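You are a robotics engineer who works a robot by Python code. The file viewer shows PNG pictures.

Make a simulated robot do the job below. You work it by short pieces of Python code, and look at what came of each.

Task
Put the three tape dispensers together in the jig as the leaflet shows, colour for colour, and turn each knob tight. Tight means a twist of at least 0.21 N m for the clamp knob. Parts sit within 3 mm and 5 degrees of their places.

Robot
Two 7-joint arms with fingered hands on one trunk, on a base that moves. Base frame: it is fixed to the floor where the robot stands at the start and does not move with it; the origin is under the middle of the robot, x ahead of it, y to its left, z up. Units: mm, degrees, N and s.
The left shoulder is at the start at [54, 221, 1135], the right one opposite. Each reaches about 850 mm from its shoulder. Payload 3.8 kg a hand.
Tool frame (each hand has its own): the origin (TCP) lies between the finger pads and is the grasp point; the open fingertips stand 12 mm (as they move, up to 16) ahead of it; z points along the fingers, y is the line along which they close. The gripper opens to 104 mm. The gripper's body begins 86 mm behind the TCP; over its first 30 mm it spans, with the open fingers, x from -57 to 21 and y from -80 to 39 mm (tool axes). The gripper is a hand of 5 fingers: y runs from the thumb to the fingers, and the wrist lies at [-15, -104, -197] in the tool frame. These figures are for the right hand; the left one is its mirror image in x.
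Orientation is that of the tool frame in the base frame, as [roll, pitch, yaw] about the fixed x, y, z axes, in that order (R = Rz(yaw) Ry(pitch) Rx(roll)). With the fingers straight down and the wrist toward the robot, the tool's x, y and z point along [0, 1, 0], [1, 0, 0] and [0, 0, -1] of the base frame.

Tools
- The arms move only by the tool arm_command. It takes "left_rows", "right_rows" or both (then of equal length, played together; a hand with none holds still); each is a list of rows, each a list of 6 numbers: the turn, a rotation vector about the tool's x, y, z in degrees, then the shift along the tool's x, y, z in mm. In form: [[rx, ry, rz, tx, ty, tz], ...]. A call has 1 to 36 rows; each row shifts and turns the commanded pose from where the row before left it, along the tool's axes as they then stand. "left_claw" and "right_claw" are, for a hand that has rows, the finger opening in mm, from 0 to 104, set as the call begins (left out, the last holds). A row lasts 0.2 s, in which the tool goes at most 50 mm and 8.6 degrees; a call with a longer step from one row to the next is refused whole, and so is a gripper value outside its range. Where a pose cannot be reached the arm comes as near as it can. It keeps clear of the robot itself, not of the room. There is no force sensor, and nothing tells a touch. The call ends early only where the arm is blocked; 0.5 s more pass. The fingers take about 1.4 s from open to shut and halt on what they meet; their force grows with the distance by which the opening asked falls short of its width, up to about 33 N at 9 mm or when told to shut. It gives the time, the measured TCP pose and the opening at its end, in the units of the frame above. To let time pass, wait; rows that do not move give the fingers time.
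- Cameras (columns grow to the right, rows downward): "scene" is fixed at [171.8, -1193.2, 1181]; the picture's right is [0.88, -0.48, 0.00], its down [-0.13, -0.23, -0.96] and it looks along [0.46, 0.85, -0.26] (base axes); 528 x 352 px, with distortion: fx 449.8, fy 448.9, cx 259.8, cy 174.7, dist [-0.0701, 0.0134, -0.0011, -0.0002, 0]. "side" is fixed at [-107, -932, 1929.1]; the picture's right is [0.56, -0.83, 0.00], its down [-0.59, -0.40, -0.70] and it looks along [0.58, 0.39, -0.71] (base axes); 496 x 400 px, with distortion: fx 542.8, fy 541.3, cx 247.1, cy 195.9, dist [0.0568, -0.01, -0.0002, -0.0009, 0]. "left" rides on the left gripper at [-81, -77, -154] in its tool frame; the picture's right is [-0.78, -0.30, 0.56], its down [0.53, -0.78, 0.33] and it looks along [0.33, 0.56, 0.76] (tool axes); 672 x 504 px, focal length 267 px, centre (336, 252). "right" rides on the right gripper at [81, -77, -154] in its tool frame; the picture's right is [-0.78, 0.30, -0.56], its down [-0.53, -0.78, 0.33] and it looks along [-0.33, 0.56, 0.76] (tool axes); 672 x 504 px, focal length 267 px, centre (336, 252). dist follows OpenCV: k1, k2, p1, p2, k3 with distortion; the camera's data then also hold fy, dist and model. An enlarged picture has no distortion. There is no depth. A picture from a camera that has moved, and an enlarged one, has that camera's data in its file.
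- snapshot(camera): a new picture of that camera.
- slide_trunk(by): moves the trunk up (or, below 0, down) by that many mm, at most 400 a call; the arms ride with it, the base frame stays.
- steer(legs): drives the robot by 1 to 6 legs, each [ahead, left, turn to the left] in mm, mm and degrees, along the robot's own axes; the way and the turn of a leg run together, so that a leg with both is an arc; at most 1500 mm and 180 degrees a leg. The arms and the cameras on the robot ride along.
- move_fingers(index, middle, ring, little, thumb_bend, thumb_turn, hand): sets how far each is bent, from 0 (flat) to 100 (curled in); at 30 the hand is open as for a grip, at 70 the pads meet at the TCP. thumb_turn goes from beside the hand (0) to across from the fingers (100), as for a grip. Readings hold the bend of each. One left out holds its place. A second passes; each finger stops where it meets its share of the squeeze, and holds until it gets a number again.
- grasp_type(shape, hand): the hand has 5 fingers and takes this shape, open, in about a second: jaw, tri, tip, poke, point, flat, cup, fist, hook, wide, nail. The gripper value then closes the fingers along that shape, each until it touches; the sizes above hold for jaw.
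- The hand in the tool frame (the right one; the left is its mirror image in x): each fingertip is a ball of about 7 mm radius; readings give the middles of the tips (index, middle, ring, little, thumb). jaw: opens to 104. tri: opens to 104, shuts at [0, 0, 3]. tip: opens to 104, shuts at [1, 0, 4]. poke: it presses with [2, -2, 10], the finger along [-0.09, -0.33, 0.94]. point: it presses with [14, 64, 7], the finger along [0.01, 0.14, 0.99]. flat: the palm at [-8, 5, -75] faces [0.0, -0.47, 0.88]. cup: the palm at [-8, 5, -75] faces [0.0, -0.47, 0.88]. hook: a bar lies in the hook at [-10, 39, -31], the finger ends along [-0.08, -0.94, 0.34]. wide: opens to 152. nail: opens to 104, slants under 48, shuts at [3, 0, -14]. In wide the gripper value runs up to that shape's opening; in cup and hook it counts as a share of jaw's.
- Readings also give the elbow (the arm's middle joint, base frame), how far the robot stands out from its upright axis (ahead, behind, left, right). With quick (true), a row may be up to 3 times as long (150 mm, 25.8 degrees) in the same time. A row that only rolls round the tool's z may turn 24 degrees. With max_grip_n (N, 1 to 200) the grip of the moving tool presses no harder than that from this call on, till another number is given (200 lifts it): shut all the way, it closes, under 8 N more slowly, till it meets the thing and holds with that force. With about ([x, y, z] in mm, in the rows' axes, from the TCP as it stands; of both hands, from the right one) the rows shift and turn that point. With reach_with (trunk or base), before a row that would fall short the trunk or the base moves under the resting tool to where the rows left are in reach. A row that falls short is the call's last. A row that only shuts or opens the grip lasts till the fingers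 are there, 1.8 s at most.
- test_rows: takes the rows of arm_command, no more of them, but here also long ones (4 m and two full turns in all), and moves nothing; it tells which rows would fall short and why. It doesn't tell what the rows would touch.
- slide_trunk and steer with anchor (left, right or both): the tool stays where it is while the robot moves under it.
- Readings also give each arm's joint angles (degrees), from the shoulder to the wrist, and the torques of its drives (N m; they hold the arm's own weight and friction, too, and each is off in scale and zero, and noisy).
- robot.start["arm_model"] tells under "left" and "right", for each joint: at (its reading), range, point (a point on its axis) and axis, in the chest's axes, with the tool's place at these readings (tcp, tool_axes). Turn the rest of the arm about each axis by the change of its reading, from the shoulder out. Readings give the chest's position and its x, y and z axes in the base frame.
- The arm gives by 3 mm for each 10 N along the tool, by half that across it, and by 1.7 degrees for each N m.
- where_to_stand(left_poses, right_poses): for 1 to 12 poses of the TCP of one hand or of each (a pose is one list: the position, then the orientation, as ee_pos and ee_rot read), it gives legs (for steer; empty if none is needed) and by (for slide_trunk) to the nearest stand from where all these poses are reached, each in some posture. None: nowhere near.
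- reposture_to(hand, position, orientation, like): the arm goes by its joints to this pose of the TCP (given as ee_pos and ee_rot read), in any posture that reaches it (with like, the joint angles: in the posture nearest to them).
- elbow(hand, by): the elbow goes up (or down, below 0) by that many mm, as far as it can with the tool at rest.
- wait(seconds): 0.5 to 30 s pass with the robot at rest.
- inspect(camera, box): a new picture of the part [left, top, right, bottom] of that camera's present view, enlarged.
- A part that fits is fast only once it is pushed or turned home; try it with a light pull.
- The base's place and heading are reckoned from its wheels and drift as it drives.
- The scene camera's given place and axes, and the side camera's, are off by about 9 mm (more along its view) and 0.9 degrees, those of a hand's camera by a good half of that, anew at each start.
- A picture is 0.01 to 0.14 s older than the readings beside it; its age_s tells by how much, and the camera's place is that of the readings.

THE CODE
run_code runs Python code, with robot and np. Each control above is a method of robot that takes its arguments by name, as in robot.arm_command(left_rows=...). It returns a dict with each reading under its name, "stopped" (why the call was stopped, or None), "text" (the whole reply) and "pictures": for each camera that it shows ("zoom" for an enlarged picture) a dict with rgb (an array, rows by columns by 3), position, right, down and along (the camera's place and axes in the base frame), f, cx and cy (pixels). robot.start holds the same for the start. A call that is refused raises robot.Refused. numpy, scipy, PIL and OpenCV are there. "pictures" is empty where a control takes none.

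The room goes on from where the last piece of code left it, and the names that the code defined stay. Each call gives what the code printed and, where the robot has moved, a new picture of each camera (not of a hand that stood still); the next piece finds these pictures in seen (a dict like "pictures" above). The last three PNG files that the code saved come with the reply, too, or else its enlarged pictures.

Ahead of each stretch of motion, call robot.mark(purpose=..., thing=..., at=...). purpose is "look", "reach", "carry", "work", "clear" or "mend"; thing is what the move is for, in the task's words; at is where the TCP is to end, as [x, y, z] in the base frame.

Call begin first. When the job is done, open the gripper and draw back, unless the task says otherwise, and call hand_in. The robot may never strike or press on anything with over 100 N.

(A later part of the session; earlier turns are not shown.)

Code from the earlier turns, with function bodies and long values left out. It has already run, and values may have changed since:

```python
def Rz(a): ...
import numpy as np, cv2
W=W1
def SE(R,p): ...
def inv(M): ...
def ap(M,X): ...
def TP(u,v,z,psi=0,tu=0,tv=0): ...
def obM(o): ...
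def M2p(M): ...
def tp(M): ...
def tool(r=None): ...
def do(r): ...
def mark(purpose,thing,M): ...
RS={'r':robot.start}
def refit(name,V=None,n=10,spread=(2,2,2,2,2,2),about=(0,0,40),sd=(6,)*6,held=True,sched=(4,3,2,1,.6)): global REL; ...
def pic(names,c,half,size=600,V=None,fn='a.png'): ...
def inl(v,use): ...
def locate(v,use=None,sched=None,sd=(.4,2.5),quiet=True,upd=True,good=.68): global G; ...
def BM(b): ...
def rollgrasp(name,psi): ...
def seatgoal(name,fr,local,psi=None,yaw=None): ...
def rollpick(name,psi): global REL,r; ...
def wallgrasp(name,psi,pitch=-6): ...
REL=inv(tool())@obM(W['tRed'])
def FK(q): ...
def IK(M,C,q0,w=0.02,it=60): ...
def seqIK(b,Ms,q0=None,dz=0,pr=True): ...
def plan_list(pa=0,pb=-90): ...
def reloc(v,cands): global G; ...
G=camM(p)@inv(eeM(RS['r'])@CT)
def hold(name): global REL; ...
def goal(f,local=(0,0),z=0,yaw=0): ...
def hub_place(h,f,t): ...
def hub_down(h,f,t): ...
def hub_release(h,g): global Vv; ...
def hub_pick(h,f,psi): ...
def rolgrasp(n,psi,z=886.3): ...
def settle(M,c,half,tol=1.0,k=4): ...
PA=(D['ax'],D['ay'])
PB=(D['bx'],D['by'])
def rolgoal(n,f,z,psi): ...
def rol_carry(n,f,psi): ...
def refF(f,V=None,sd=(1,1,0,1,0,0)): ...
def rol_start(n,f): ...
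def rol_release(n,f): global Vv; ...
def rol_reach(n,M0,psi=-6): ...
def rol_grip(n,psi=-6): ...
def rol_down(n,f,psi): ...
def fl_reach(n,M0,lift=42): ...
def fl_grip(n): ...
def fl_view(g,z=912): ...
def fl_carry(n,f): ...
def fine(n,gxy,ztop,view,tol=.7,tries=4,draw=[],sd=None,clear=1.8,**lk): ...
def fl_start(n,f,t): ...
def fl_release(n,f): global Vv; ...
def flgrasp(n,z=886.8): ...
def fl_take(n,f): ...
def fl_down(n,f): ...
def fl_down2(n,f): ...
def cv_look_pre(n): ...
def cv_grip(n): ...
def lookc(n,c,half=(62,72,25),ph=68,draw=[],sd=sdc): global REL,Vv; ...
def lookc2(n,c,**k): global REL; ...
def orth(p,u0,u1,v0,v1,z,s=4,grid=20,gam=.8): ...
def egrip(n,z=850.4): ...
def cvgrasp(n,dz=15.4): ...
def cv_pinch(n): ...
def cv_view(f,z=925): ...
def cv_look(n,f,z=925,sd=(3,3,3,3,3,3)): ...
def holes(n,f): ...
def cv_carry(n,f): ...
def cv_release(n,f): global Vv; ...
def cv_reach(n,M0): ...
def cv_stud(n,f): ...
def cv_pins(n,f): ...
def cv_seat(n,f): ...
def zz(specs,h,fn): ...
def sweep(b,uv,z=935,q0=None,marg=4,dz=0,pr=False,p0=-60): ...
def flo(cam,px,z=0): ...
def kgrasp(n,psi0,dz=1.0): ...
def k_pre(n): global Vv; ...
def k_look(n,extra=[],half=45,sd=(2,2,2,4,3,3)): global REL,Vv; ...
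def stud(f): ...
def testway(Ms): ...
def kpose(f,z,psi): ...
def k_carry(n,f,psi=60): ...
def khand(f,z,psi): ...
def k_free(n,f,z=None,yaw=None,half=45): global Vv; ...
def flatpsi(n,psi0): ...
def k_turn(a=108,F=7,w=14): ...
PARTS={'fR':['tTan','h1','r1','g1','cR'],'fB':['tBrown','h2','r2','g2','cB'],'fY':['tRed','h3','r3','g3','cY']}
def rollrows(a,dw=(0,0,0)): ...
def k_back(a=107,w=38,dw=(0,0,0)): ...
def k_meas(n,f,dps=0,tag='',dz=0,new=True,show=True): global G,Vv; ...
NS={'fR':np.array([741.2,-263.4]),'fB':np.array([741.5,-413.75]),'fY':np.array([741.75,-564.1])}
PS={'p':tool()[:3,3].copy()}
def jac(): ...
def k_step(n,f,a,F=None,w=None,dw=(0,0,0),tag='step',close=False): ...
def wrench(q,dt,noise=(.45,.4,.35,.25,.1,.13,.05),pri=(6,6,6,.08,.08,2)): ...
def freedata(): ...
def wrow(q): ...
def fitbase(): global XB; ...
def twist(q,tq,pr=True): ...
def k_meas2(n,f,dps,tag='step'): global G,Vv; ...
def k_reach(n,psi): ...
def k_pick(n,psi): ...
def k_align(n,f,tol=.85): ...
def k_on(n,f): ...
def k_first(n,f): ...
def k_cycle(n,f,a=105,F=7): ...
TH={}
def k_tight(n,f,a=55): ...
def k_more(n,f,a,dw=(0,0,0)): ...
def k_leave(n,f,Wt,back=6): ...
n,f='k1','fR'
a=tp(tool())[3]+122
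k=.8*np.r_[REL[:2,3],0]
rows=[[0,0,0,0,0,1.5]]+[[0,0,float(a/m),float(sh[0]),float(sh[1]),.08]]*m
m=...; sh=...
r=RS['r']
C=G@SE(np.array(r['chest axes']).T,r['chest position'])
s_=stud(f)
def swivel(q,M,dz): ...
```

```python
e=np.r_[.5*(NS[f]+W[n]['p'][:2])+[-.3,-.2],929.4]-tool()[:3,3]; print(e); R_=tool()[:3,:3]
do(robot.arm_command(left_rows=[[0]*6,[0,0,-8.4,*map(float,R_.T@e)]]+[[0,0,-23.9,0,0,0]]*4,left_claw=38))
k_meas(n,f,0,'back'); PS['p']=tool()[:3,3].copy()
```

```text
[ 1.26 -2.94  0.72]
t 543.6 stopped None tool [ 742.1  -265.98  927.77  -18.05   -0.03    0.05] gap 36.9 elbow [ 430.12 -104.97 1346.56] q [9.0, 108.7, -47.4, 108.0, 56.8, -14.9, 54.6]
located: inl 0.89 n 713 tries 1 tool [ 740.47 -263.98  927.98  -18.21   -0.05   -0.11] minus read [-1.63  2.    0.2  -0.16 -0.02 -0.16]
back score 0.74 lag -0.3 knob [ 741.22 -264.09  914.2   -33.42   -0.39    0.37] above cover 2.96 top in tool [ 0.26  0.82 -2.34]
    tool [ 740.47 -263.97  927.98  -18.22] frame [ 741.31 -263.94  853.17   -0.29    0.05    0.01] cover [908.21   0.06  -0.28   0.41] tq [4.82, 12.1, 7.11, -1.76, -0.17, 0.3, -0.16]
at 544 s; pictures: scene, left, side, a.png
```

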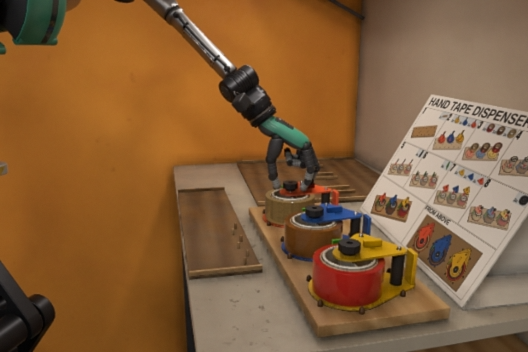

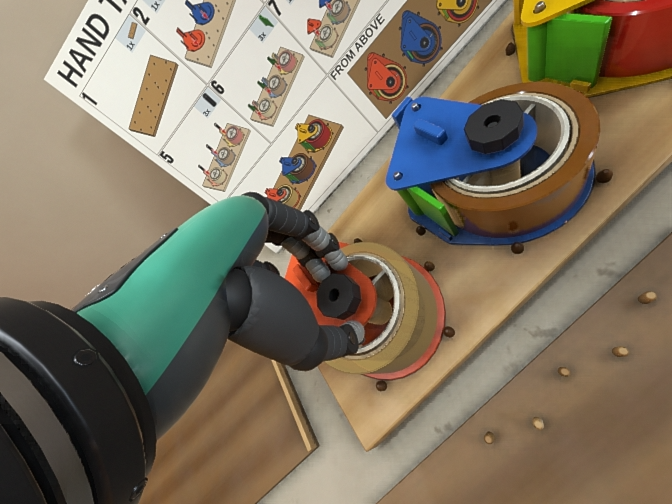

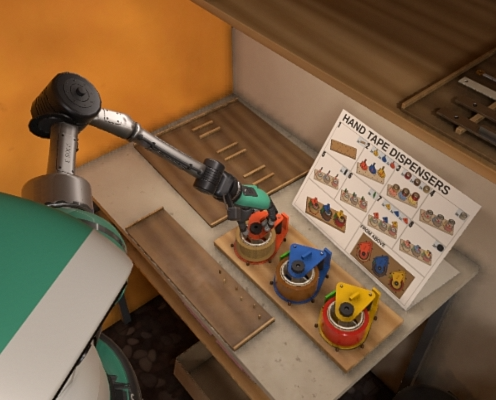

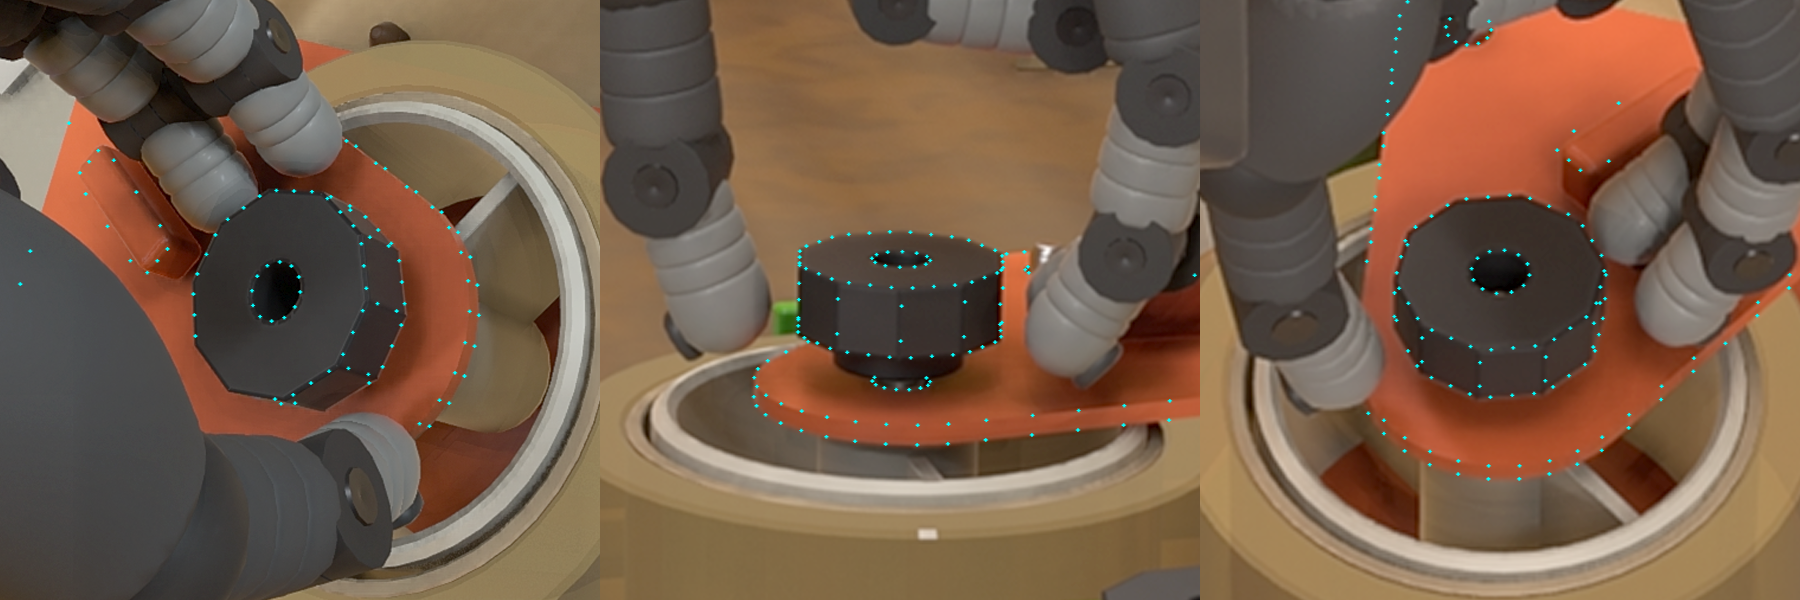

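```python
for i in range(4):
    d,sc=k_cycle(n,f,a=104)
    if abs(d)>12 or sc<.55: break
```

```text
t 546.4 stopped None tool [ 737.95 -262.09  926.48 -121.92    0.26    0.04] gap 23.0 elbow [ 547.69 -236.83 1320.17] q [-62.9, 131.1, -9.2, 58.4, 13.7, 77.0, 34.5]
    dt [0.27 0.61 0.01] force [-0.5  3.1 -0.4] twist 0.055 +- 0.054
t 549.2 stopped None tool [ 740.53 -262.39  928.28  -18.02    0.04    0.16] gap 37.9 elbow [ 437.92 -115.13 1362.88] q [-1.2, 112.8, -41.0, 108.0, 50.7, -11.2, 65.3]
located: inl 0.87 n 729 tries 1 tool [ 740.36 -263.6   928.38  -18.12   -0.35    0.12] minus read [-0.17 -1.2   0.1  -0.11 -0.4  -0.04]
back score 0.77 lag 1.6 knob [ 741.31 -264.35  913.8  -131.86   -0.47    0.3 ] above cover 2.57 top in tool [-0.12  1.11 -1.78]
    tool [ 740.37 -263.77  928.15  -18.09] frame [ 741.35 -264.19  853.14    0.03    0.07    0.01] cover [908.21   0.21  -0.29   0.4 ] tq [5.06, 12.24, 6.3, -2.19, -0.1, 0.22, -0.13]
    turned so far 202
t 551.6 stopped None tool [ 739.93 -262.96  927.35 -122.09   -0.35   -0.04] gap 25.3 elbow [ 547.64 -233.87 1320.84] q [-63.2, 130.4, -8.3, 58.2, 13.0, 77.1, 34.6]
    dt [-0.47 -0.04  0.03] force [-1.7 -1.5  0.2] twist 0.006 +- 0.054
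t 554.3 stopped None tool [ 739.63 -264.8   929.06  -17.89   -0.47    0.  ] gap 38.2 elbow [ 436.43 -112.2  1360.75] q [-1.3, 113.1, -40.9, 108.4, 48.9, -11.2, 67.6]
located: inl 0.79 n 725 tries 1 tool [ 740.05 -264.92  929.35  -17.8    -0.03    0.13] minus read [ 0.43 -0.11  0.29  0.09  0.44  0.12]
back score 0.76 lag -6.3 knob [ 740.32 -263.37  913.47 -238.18   -0.58    0.13] above cover 2.24 top in tool [ 1.8  -0.02 -0.31]
    tool [ 739.83 -264.93  929.29  -17.72] frame [ 740.43 -263.33  853.13   -1.2     0.09    0.03] cover [908.2   -1.1   -0.29   0.41] tq [5.12, 12.4, 6.75, -2.54, -0.18, 0.27, -0.13]
    turned so far 308
t 556.5 stopped None tool [ 740.12 -263.39  929.89 -122.42    0.26    0.16] gap 27.2 elbow [ 546.19 -233.58 1319.67] q [-62.0, 129.9, -7.6, 58.3, 11.0, 77.6, 35.6]
    dt [-0.02  0.2  -0.01] force [-0.5  0.7 -0.1] twist 0.041 +- 0.054
t 559.0 stopped None tool [ 738.42 -262.21  928.59  -17.72    0.27    0.09] gap 38.9 elbow [ 441.75 -119.76 1367.54] q [-3.7, 114.0, -39.8, 108.2, 45.8, -10.4, 71.5]
located: inl 0.67 n 734 tries 1 tool [ 737.71 -262.81  929.18  -17.57   -0.18    0.26] minus read [-0.71 -0.6   0.59  0.15 -0.45  0.17]
back score 0.73 lag 3.1 knob [ 742.14 -264.41  913.07 -335.1    -0.39    0.31] above cover 1.85 top in tool [-0.35  3.46 -0.66]
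    tool [ 739.04 -262.91  928.55  -17.99] frame [ 741.98 -264.1   853.12    0.32    0.1     0.03] cover [908.2    0.5   -0.27   0.38] tq [5.02, 11.62, 6.43, -2.62, -0.02, 0.07, -0.1]
    turned so far 406
t 561.2 stopped None tool [ 740.91 -262.9   928.24 -122.09   -0.59    0.26] gap 25.0 elbow [ 545.55 -225.88 1318.55] q [-62.9, 127.9, -4.1, 57.7, 8.0, 77.1, 37.1]
    dt [-0.13  0.33  0.08] force [-1.5  0.8 -0.1] twist -0.024 +- 0.054
t 564.0 stopped None tool [ 742.47 -264.02  927.35  -17.99   -0.76    0.4 ] gap 38.0 elbow [ 448.47 -120.89 1366.98] q [-4.7, 114.2, -39.0, 107.7, 45.9, -9.7, 72.0]
located: inl 0.72 n 723 tries 1 tool [ 742.67 -263.48  927.37  -17.98   -0.28    0.25] minus read [ 0.2   0.54  0.03  0.01  0.48 -0.15]
back score 0.75 lag -0.5 knob [ 740.4  -263.61  912.76 -435.6    -0.31    0.42] above cover 1.57 top in tool [-0.43 -1.16 -1.34]
    tool [ 741.75 -263.46  927.54  -17.66] frame [ 740.57 -263.57  853.11   -0.99    0.12    0.04] cover [908.17  -0.94  -0.27   0.4 ] tq [5.39, 12.7, 6.42, -2.64, -0.15, 0.07, -0.12]
    turned so far 505
at 564 s; pictures: scene, side, a.png
```

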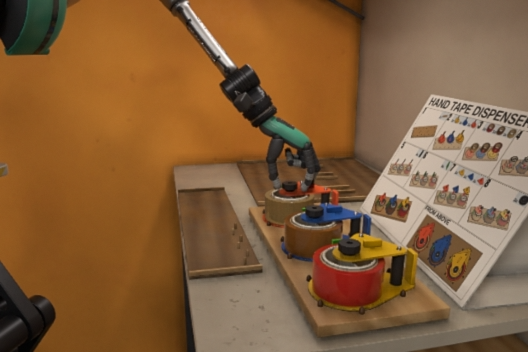

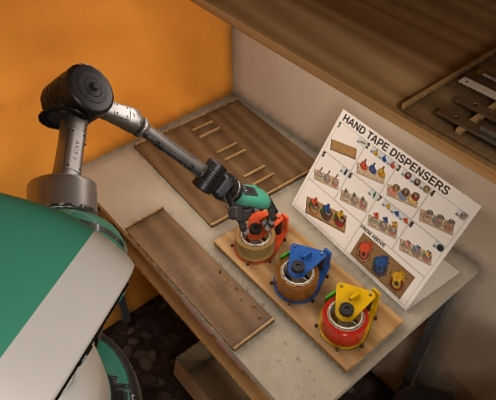

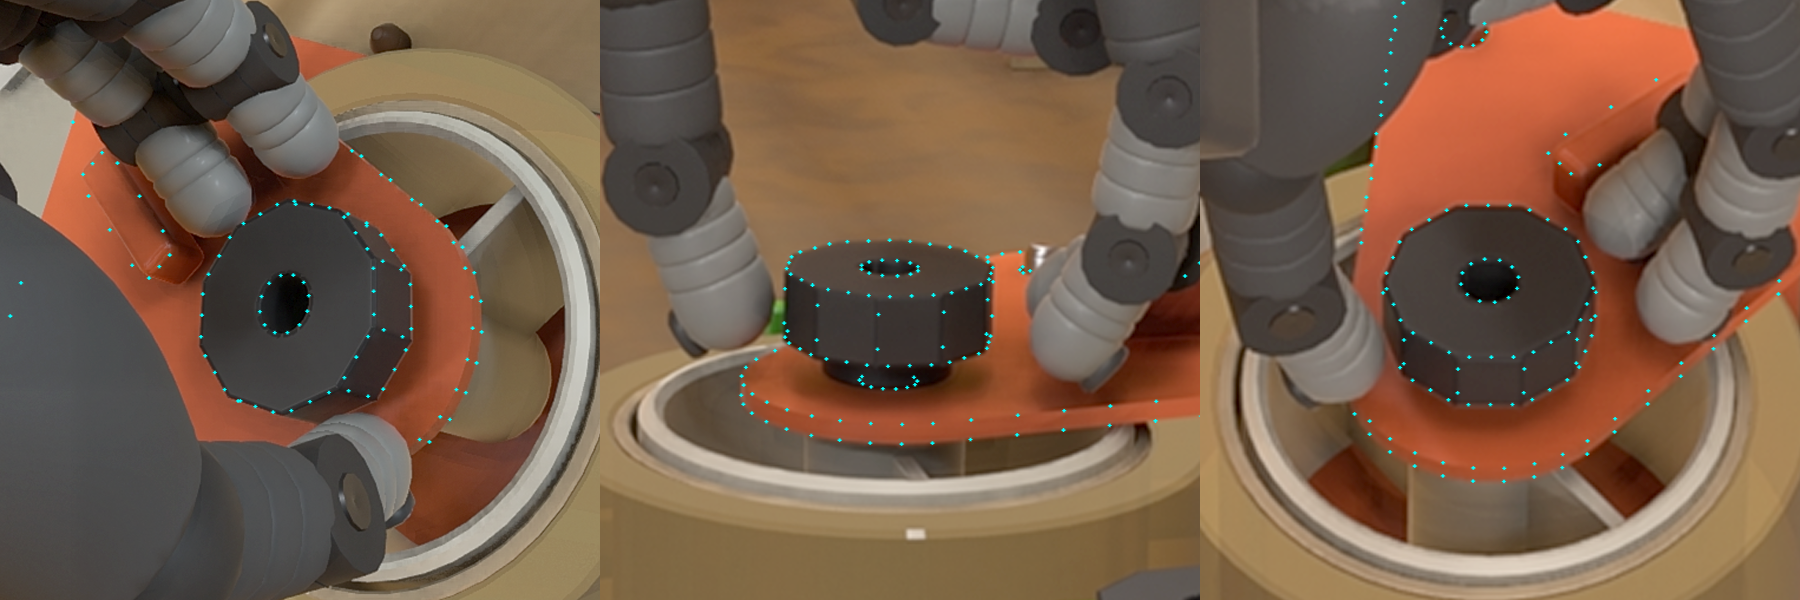

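```python
for i in range(4):
    d,sc=k_cycle(n,f,a=104)
    if abs(d)>12 or sc<.55: break
```

```text
t 566.0 stopped None tool [ 740.33 -263.25  927.04 -121.86   -0.     -0.02] gap 27.3 elbow [ 548.74 -229.4  1315.07] q [-63.5, 128.5, -4.9, 57.4, 9.4, 77.1, 36.4]
    dt [ 0.2   0.33 -0.04] force [ 0.   1.8 -0.2] twist 0.073 +- 0.054
t 568.7 stopped None tool [ 740.6  -263.8   928.94  -17.86    0.06    0.17] gap 38.1 elbow [ 443.03 -124.95 1370.02] q [-4.1, 114.3, -39.5, 108.0, 45.7, -9.8, 71.9]
located: inl 0.75 n 721 tries 1 tool [ 740.49 -263.28  927.65  -17.99   -0.04    0.08] minus read [-0.1   0.52 -1.29 -0.13 -0.1  -0.09]
back score 0.73 lag 0.7 knob [ 742.2  -264.44  912.41 -534.95   -0.32    0.33] above cover 1.23 top in tool [-0.43  1.99 -0.95]
    tool [ 740.52 -263.33  927.59  -17.99] frame [ 741.38 -264.06  853.13   -0.4     0.12    0.03] cover [908.15   0.51  -0.29   0.34] tq [5.16, 12.38, 6.58, -2.69, -0.18, 0.23, -0.13]
    turned so far 605
t 570.8 stopped None tool [ 740.61 -263.62  927.49 -122.29   -0.21   -0.26] gap 25.6 elbow [ 544.77 -228.96 1316.93] q [-62.5, 127.9, -4.3, 58.1, 7.9, 76.8, 36.9]
    dt [-0.27  0.17  0.  ] force [-1.3 -0.2 -0. ] twist 0.051 +- 0.054
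t 573.5 stopped None tool [ 740.17 -264.26  926.99  -17.79   -0.07    0.01] gap 37.9 elbow [ 440.86 -120.82 1365.88] q [-3.5, 114.0, -39.7, 108.2, 45.8, -10.3, 71.7]
located: inl 0.80 n 733 tries 1 tool [ 740.95 -264.57  928.24  -17.94   -0.21   -0.02] minus read [ 0.78 -0.31  1.25 -0.15 -0.14 -0.03]
back score 0.76 lag -2.3 knob [ 740.94 -263.76  912.05 -637.24   -0.39    0.31] above cover 0.85 top in tool [ 0.91  0.02 -0.08]
    tool [ 740.73 -264.51  928.1   -17.87] frame [ 741.05 -263.68  853.11   -0.58    0.13    0.04] cover [908.17  -0.67  -0.29   0.39] tq [5.16, 12.42, 6.59, -2.19, -0.19, 0.1, -0.12]
    turned so far 707
t 575.6 stopped None tool [ 741.12 -264.4   927.7  -122.17   -0.09   -0.19] gap 26.2 elbow [ 542.39 -224.98 1311.82] q [-62.9, 127.9, -3.7, 57.8, 7.6, 76.8, 37.3]
    dt [ 0.19  0.24 -0.05] force [ 0.2  1.5 -0.2] twist 0.071 +- 0.054
t 578.3 stopped None tool [ 741.84 -263.27  926.5   -17.97   -0.1     0.18] gap 36.9 elbow [ 442.6  -118.23 1366.95] q [-5.4, 114.5, -38.4, 107.7, 45.4, -9.9, 72.6]
located: inl 0.74 n 723 tries 1 tool [ 741.26 -263.85  926.56  -17.78    0.11    0.2 ] minus read [-0.58 -0.58  0.07  0.19  0.2   0.02]
back score 0.75 lag -0.8 knob [ 742.73 -264.46  911.68 -738.     -0.49    0.31] above cover 0.46 top in tool [ 0.04  1.35 -1.33]
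    tool [ 741.52 -263.94  926.48  -17.85] frame [ 742.46 -264.18  853.12    0.69    0.13    0.04] cover [908.19   0.74  -0.26   0.38] tq [5.37, 12.54, 6.58, -2.63, -0.2, 0.2, -0.14]
    turned so far 809
t 580.4 stopped None tool [ 741.08 -263.86  926.48 -122.05   -0.03   -0.01] gap 25.6 elbow [ 546.14 -231.1  1315.31] q [-64.3, 128.5, -4.1, 57.0, 9.2, 77.1, 36.6]
    dt [-0.1   0.38  0.04] force [-1.4  1.1 -0.2] twist 0.025 +- 0.054
t 583.0 stopped None tool [ 741.64 -264.73  928.78  -17.65    0.11    0.16] gap 37.1 elbow [ 443.76 -125.81 1368.59] q [-4.4, 114.7, -39.0, 108.4, 45.9, -10.4, 72.3]
located: inl 0.69 n 733 tries 1 tool [ 741.6  -264.92  928.76  -18.02    0.31    0.35] minus read [-0.04 -0.18 -0.03 -0.37  0.21  0.19]
back score 0.74 lag 5.3 knob [ 740.37 -263.46  911.36 -832.71   -0.36    0.28] above cover 0.16 top in tool [ 1.43 -0.37  1.06]
    tool [ 740.38 -264.84  928.54  -17.58] frame [ 740.55 -263.45  853.1    -1.07    0.16    0.05] cover [908.18  -1.27  -0.27   0.42] tq [5.25, 11.5, 6.51, -2.71, -0.22, 0.16, -0.14]
    turned so far 902
at 583 s; pictures: scene, side, a.png
```

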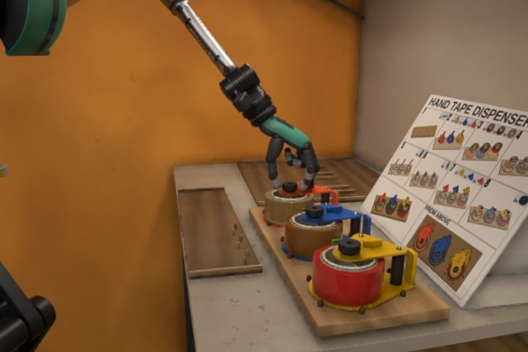

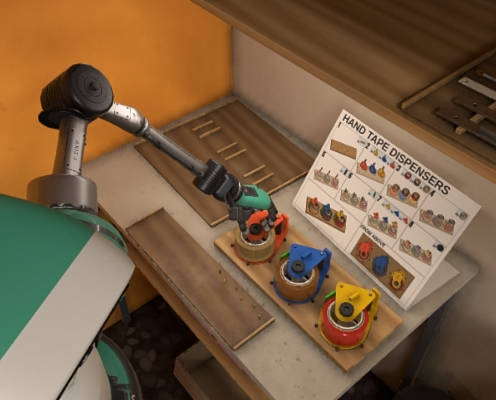

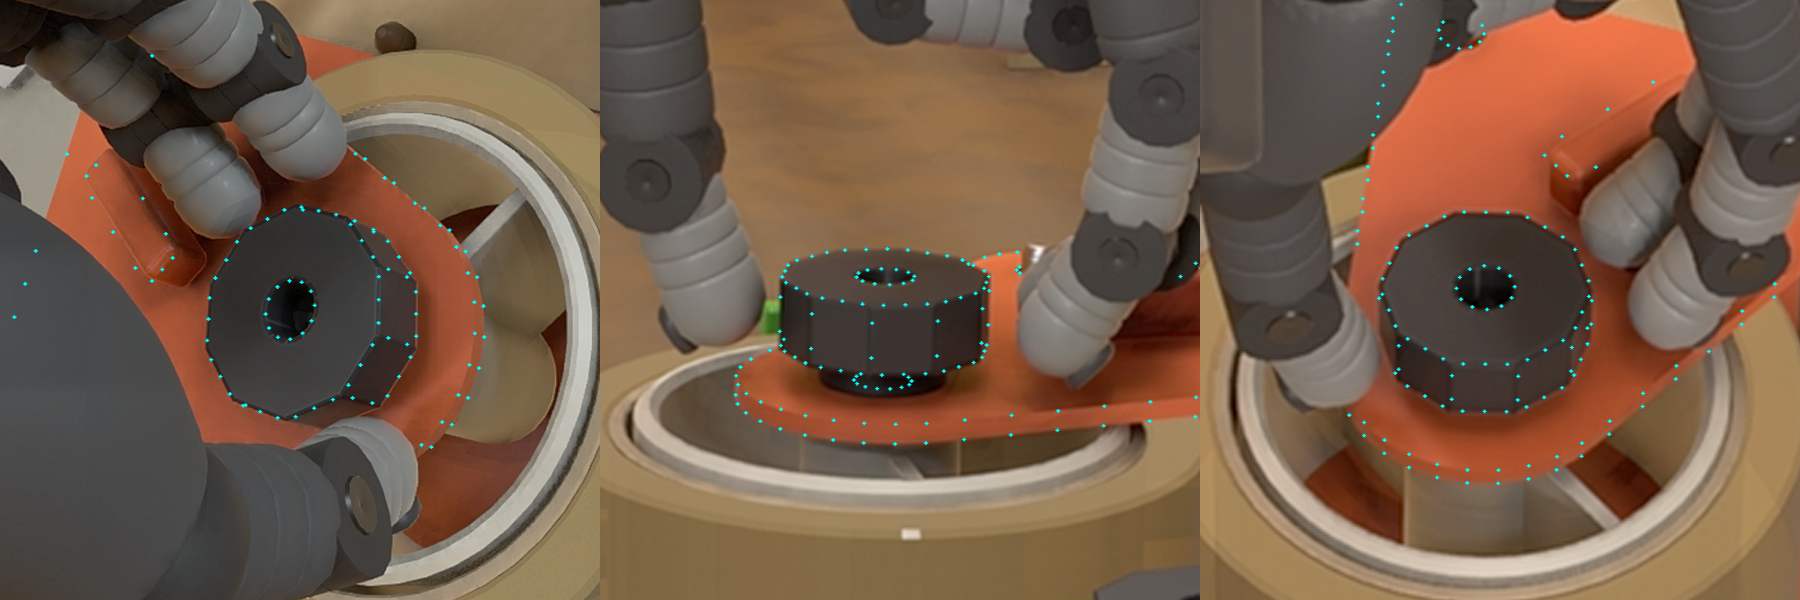

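```python
R_=tool()[:3,:3]; e=np.array([.3,.8,-.9])
do(robot.arm_command(left_rows=[[0,0,0,*map(float,R_.T@e)],[0]*6]+rollrows(104,(0,0,-.3)),left_claw=14,max_grip_n=10)); r=RS['r']; twist(r['left_joint angles'],r['left_joint torques'])
k_back(104,dw=(0,0,.3)); k_meas(n,f,-99,'back',dz=-.2); print('turned so far %.0f'%(TH[n]-W[n]['p'][3]+W[f]['p'][3]))
```

```text
t 585.0 stopped None tool [ 739.35 -263.78  927.34 -121.78    0.06    0.3 ] gap 28.2 elbow [ 545.77 -227.59 1313.01] q [-63.5, 127.7, -3.3, 57.1, 7.6, 77.4, 37.6]
    dt [0.41 0.3  0.  ] force [ 0.6  2.3 -0.3] twist 0.005 +- 0.054
t 587.5 stopped None tool [ 740.61 -264.56  927.14  -17.58   -0.18    0.15] gap 39.2 elbow [ 442.22 -121.03 1364.57] q [-5.1, 113.7, -38.6, 107.5, 45.9, -10.2, 71.8]
located: inl 0.73 n 722 tries 1 tool [ 740.17 -263.14  926.34  -18.15   -0.17    0.2 ] minus read [-0.44  1.42 -0.8  -0.57  0.01  0.05]
back score 0.74 lag -1.2 knob [ 742.57 -264.47  911.03 -932.91   -0.3     0.58] above cover -0.13 top in tool [-0.4   2.82 -0.91]
    tool [ 740.18 -263.13  926.26  -18.15] frame [ 740.11 -263.86  853.12   -1.1     0.14    0.04] cover [908.14   0.38  -0.11   0.09] tq [5.52, 11.85, 6.19, -2.62, -0.07, 0.11, -0.11]
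turned so far 1002
at 587 s; pictures: scene, side, a.png
```

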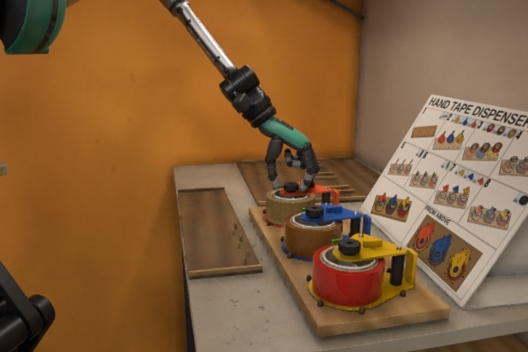

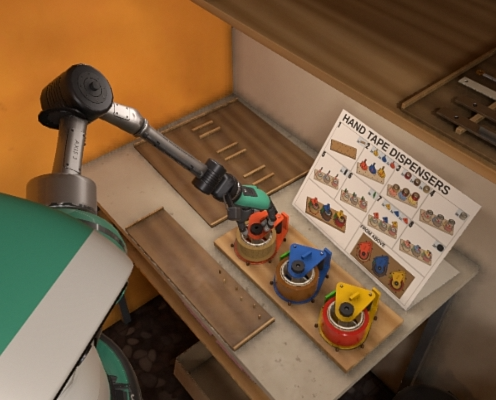

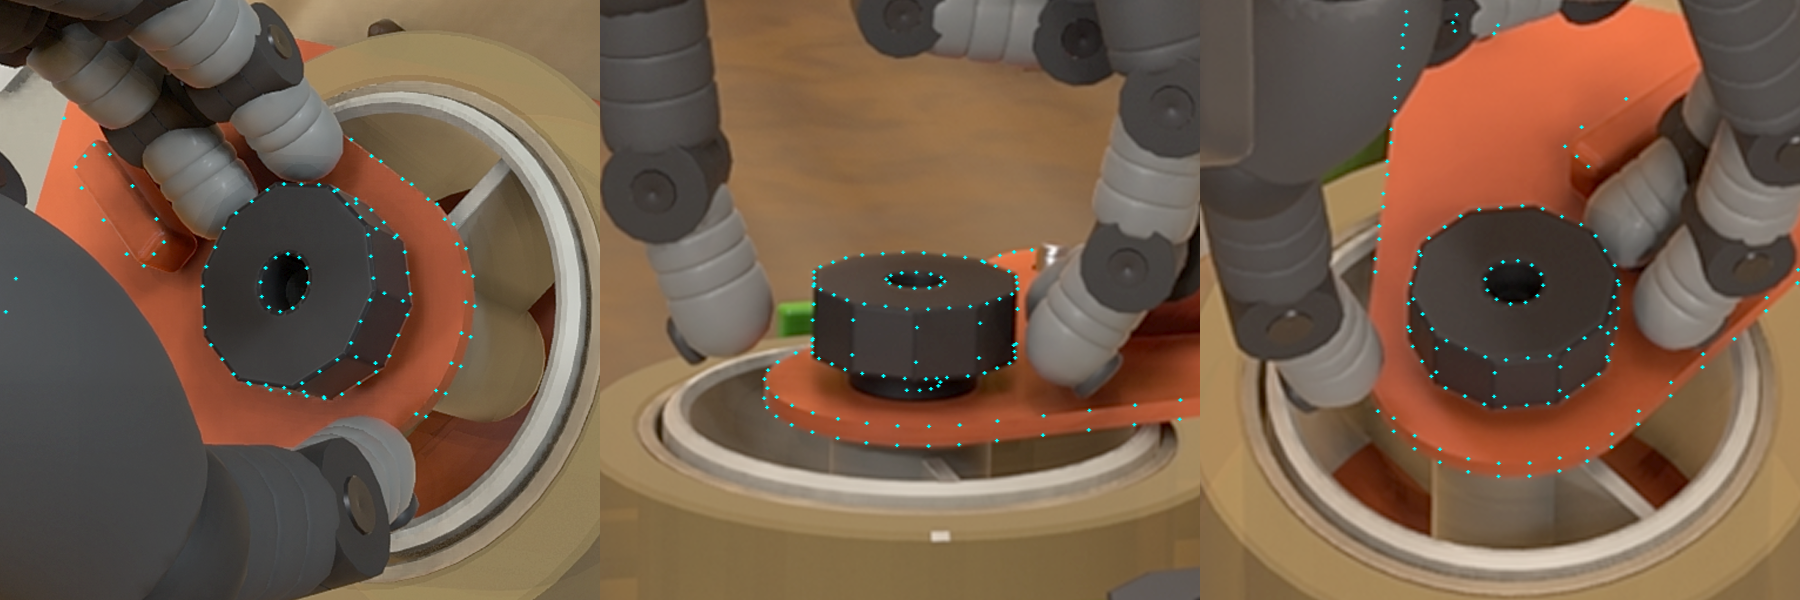

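```python
Dl=obM(dict(p=np.r_[W[n]['p'][:2]-[.2,0],853.12,.35,0,0]))@inv(obM(dict(p=np.r_[W[f]['p'][:4],0,0])))
for k_ in [f]+PARTS[f][:4]: W[k_]=dict(W[k_],p=M2p(Dl@obM(W[k_])))
W[f]['p'][4:]=0
for k_,loc in(('tTan',(0,0)),('h1',(0,0)),('r1',PA),('g1',PB)): W[k_]['p'][:2]=ap(obM(W[f]),[*loc,0])[:2]
k_meas(n,f,0,'back',show=False); fitbase()
x,Wt=k_tight(n,f,60)
```

```text
located: inl 0.85 n 726 tries 1 tool [ 740.32 -263.06  926.21  -18.21   -0.25    0.25] minus read [ 0.14  0.08 -0.05 -0.06 -0.06  0.03]
back score 0.75 lag 0.5 knob [ 742.65 -264.45  910.99 -932.42   -0.37    0.24] above cover -0.16 top in tool [-0.35  2.81 -0.91]
    tool [ 740.15 -263.15  926.22  -18.14] frame [ 742.69 -264.29  853.11    0.8     0.04    0.01] cover [908.13   0.42  -0.11   0.06] tq [5.52, 11.85, 6.19, -2.62, -0.07, 0.11, -0.11]
base [-0.73  0.01  0.02 -0.12 -0.11] n 40 sd [0.06 0.06 0.03]
shift [ 1.62 -0.88  0.78]
t 589.1 stopped None tool [ 741.13 -261.42  926.02  -78.34    0.16   -0.  ] gap 24.6 elbow [ 510.28 -184.56 1361.88] q [-40.9, 124.1, -22.1, 80.1, 24.6, 47.6, 57.4]
located: inl 0.74 n 977 tries 4 tool [ 743.72 -262.38  926.17  -77.84    0.14    0.  ] minus read [ 2.59 -0.96  0.16  0.5  -0.03  0.  ]
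step score 0.73 knob turned -16.8 of -24.0 knob [ 743.05 -264.56  911.46 -985.24    0.24    0.2 ] rel. frame -985.8 top in tool [-1.43  2.11 -1.22]
    tool [ 744.06 -262.26  926.37  -77.93] frame [ 742.91 -263.83  853.69    0.51    0.85    0.28] cover [ 742.94 -264.23  908.63   -0.31    0.44    0.33] tips [[-8.8, 19.8, 3.7], [10.1, 17.6, 3.0]] [-3.1, -18.8, 2.3]
    dt [ 0.2   0.14 -0.14] force [ 0.8  2.  -0.2] twist 0.172 +- 0.054
    total 1056 this step -52.8
at 589 s; pictures: scene, left, side, a.png
```

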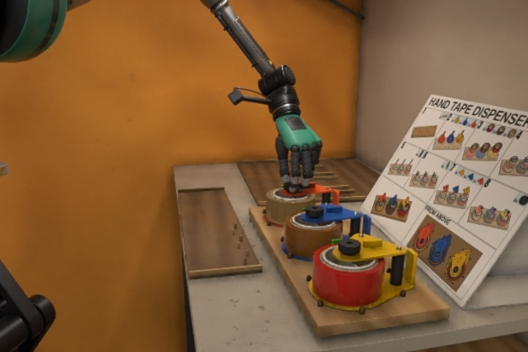

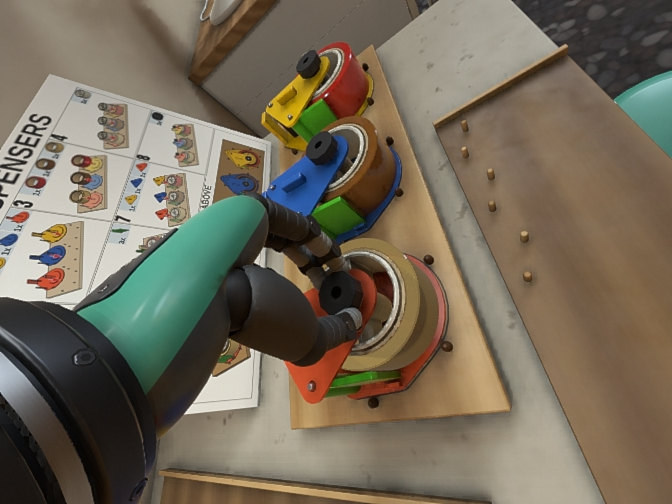

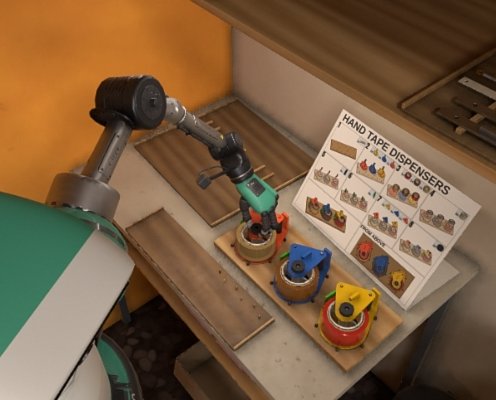

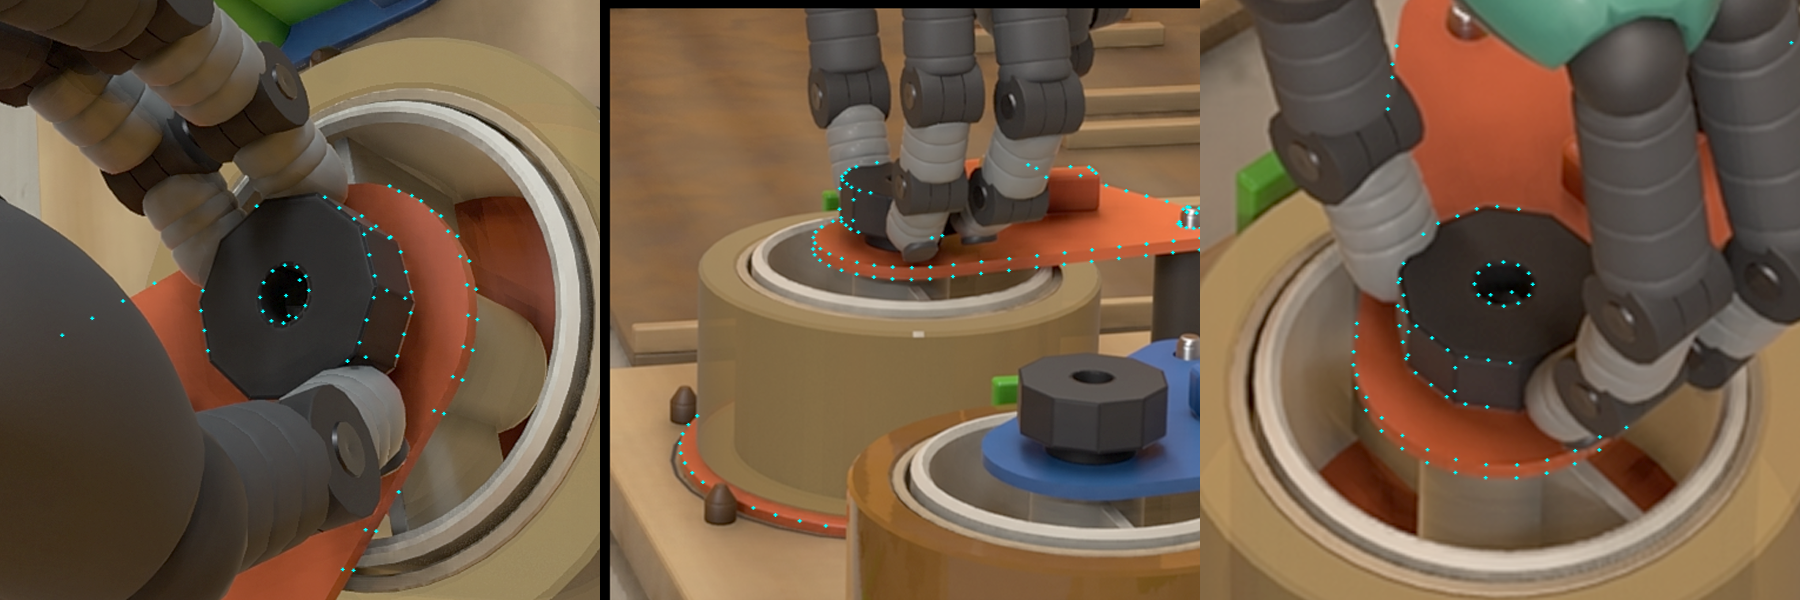

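```python
x,Wt=k_more(n,f,32,(-1.5,.8,-.8))
```

```text
t 590.2 stopped None tool [ 743.49 -260.97  926.97 -109.83   -0.04    0.07] gap 24.6 elbow [ 538.06 -215.37 1325.28] q [-58.1, 126.0, -8.0, 62.8, 12.3, 70.1, 43.6]
located: inl 0.60 n 800 tries 1 tool [ 743.15 -261.13  925.56 -110.01   -0.17    0.15] minus read [-0.34 -0.16 -1.42 -0.18 -0.12  0.08]
step score 0.79 knob turned -7.9 of -10.0 knob [  741.29  -262.08   911.34 -1015.13     0.4      0.4 ] rel. frame -1012.8 top in tool [-1.13  1.9  -1.8 ]
    tool [ 743.11 -260.8   925.66 -110.01] frame [ 741.52 -261.92  853.4    -2.29    0.52    0.04] cover [ 741.3  -261.93  908.32   -3.17    0.3     0.06] tips [[-8.1, 19.1, 2.7], [9.3, 18.9, 2.9]] [-1.3, -19.2, 1.6]
    dt [ 0.26  0.52 -0.06] force [-0.4  2.7 -0.4] twist 0.138 +- 0.054
    total 1083 this step -29.9
at 590 s; pictures: scene, left, side, a.png
```

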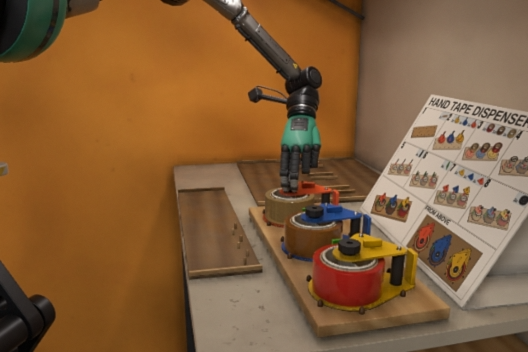

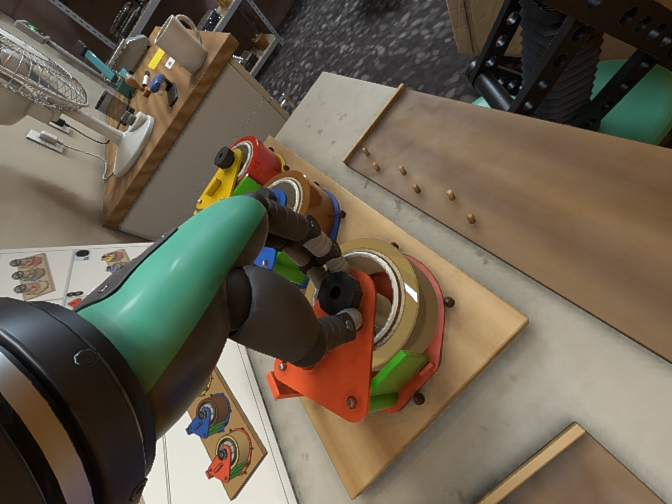

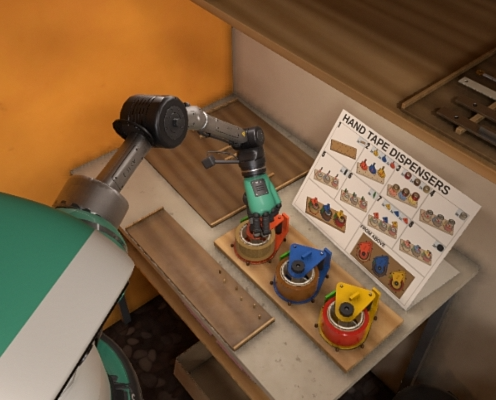

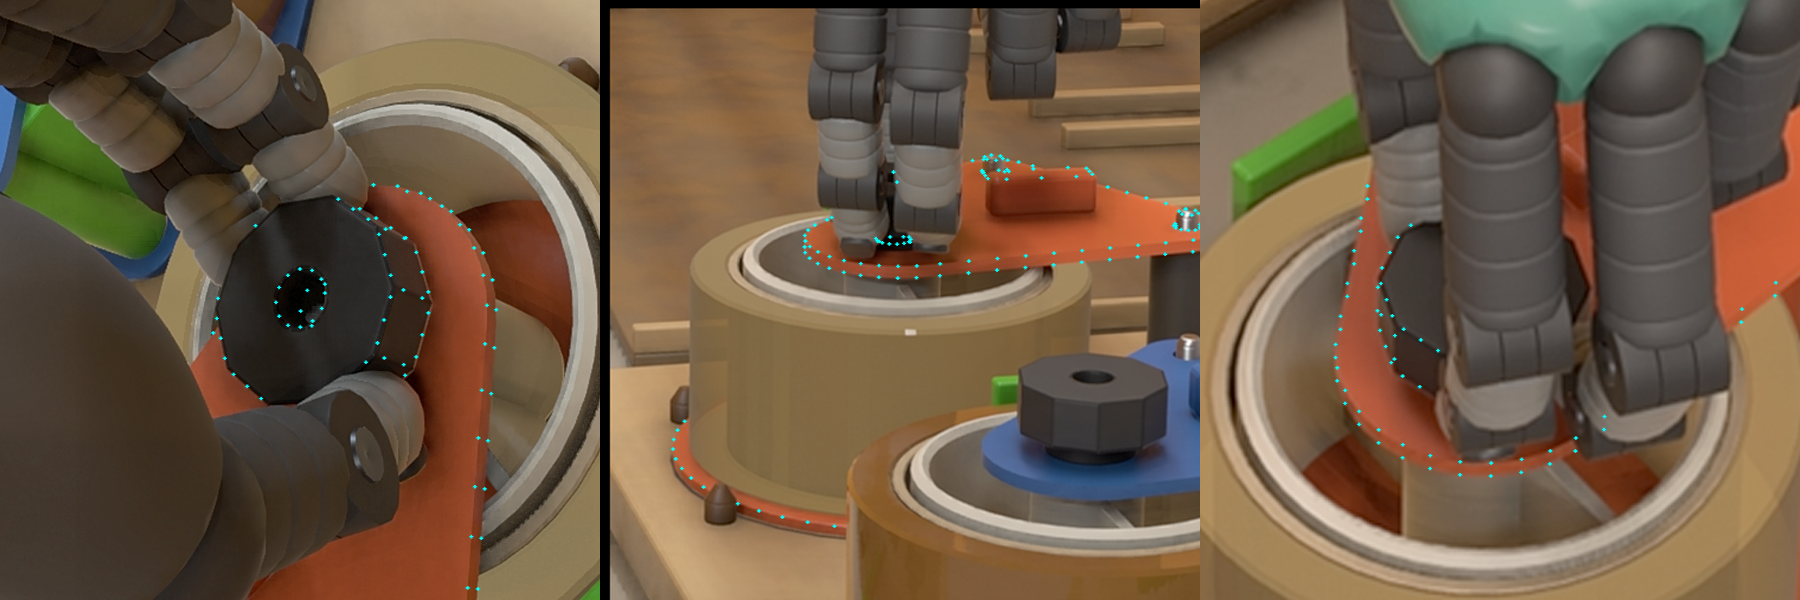

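```python
x,Wt=k_more(n,f,20,(-.9,0,-.3))
```

```text
t 590.9 stopped None tool [ 742.39 -261.94  924.97 -129.91   -0.16    0.01] gap 24.9 elbow [ 550.24 -229.76 1306.56] q [-65.0, 128.3, -1.0, 55.1, 3.7, 80.6, 33.2]
located: inl 0.52 n 456 tries 4 tool [ 743.95 -263.83  925.24 -129.7     0.02    0.01] minus read [ 1.56 -1.88  0.28  0.21  0.18  0.01]
step score 0.81 knob turned -5.3 of -10.0 knob [  741.17  -262.4    911.27 -1030.45     0.69     0.55] rel. frame -1028.3 top in tool [-0.34  1.86 -1.88]
    tool [ 742.77 -261.37  925.51 -129.43] frame [ 741.53 -261.89  853.22   -2.12    0.53    0.1 ] cover [ 741.17 -262.11  908.38   -3.12    0.36    0.05] tips [[-8.8, 18.5, 2.8], [9.3, 18.9, 2.9]] [-2.9, -19.0, 2.8]
    dt [ 0.39  0.52 -0.16] force [ 0.8  3.2 -0.4] twist 0.219 +- 0.054
    total 1099 this step -15.3
at 591 s; pictures: scene, left, side, a.png
```

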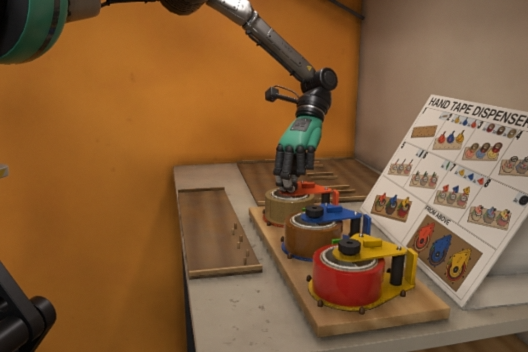

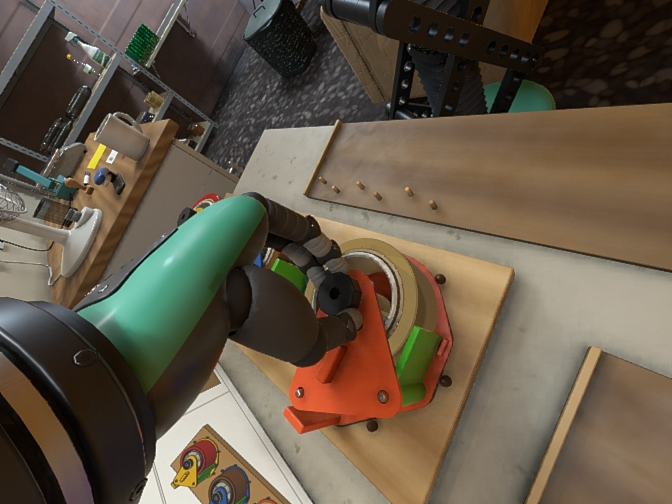

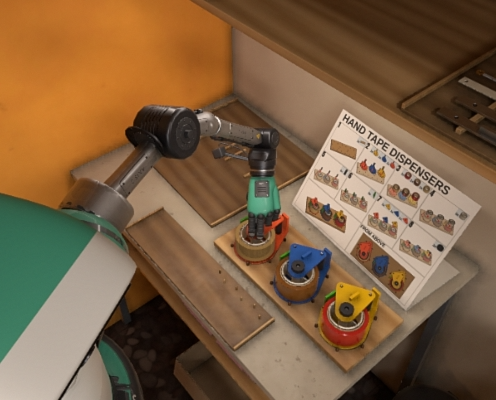

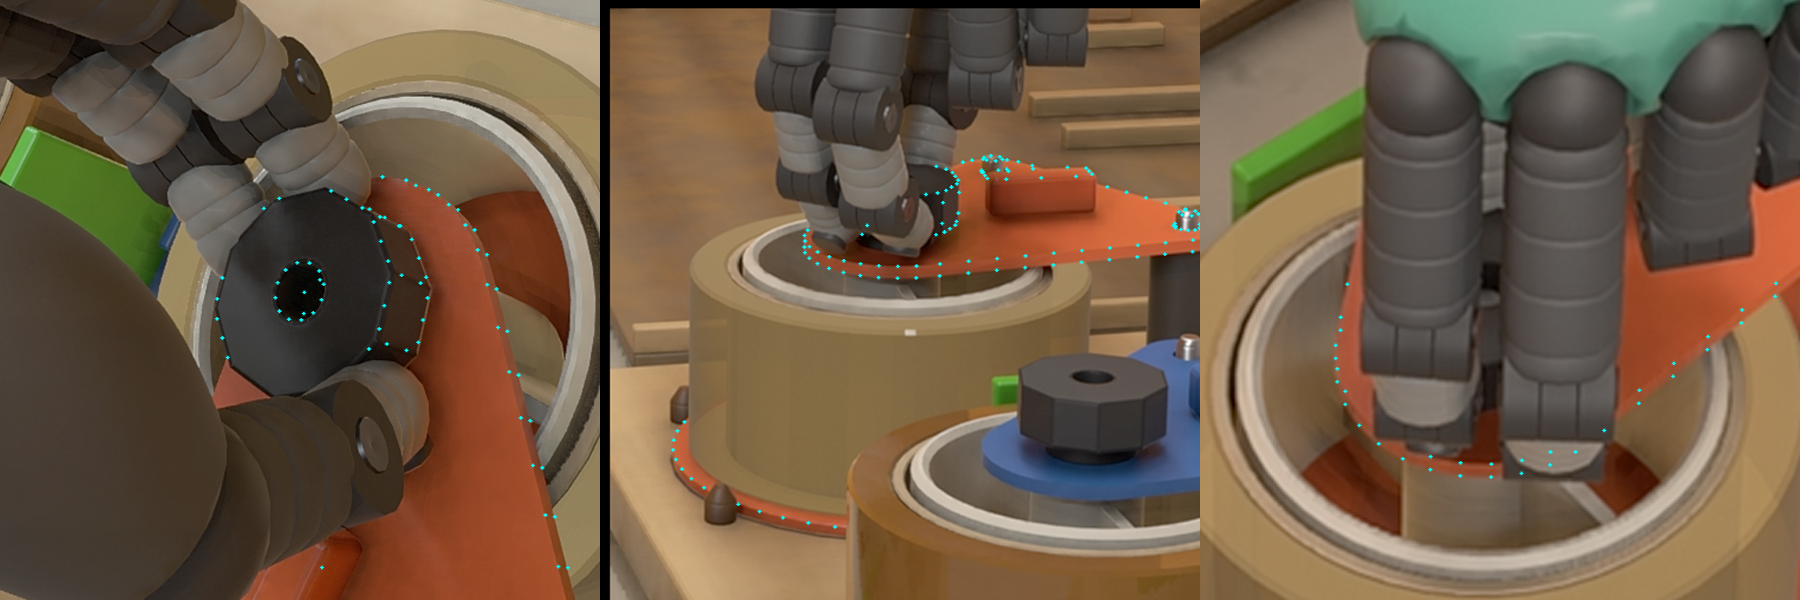

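```python
for k_ in [f]+PARTS[f]: W[k_]=dict(W[k_],p=np.r_[Wt[k_]['p'][:2],W[k_]['p'][2],Wt[k_]['p'][3],0,0])
W[n]['p'][:2]=Wt[n]['p'][:2]
k_back(53,dw=(-1.2,-.5,1.4)); k_meas(n,f,0,'back'); print('turned so far %.0f'%(TH[n]-W[n]['p'][3]+W[f]['p'][3]))
```

```text
t 593.1 stopped None tool [ 739.94 -262.72  927.12  -76.53    0.06    0.36] gap 39.3 elbow [ 501.51 -169.8  1356.57] q [-35.2, 120.1, -21.9, 81.7, 16.0, 45.5, 63.3]
located: inl 0.83 n 964 tries 1 tool [ 740.19 -262.49  927.75  -76.81    0.12    0.32] minus read [ 0.25  0.23  0.63 -0.28  0.06 -0.04]
back score 0.76 lag 0.5 knob [  741.07  -262.48   910.87 -1029.98    -0.52    -0.34] above cover -0.24 top in tool [ 0.97 -0.17  0.48]
    tool [ 740.07 -262.72  927.48  -76.76] frame [ 741.18 -262.35  853.1    -1.99    0.03    0.02] cover [908.08  -2.85   0.07   0.09] tq [7.67, 10.72, 4.8, -4.11, 0.42, 0.34, -0.14]
turned so far 1099
at 593 s; pictures: scene, left, side, a.png
```

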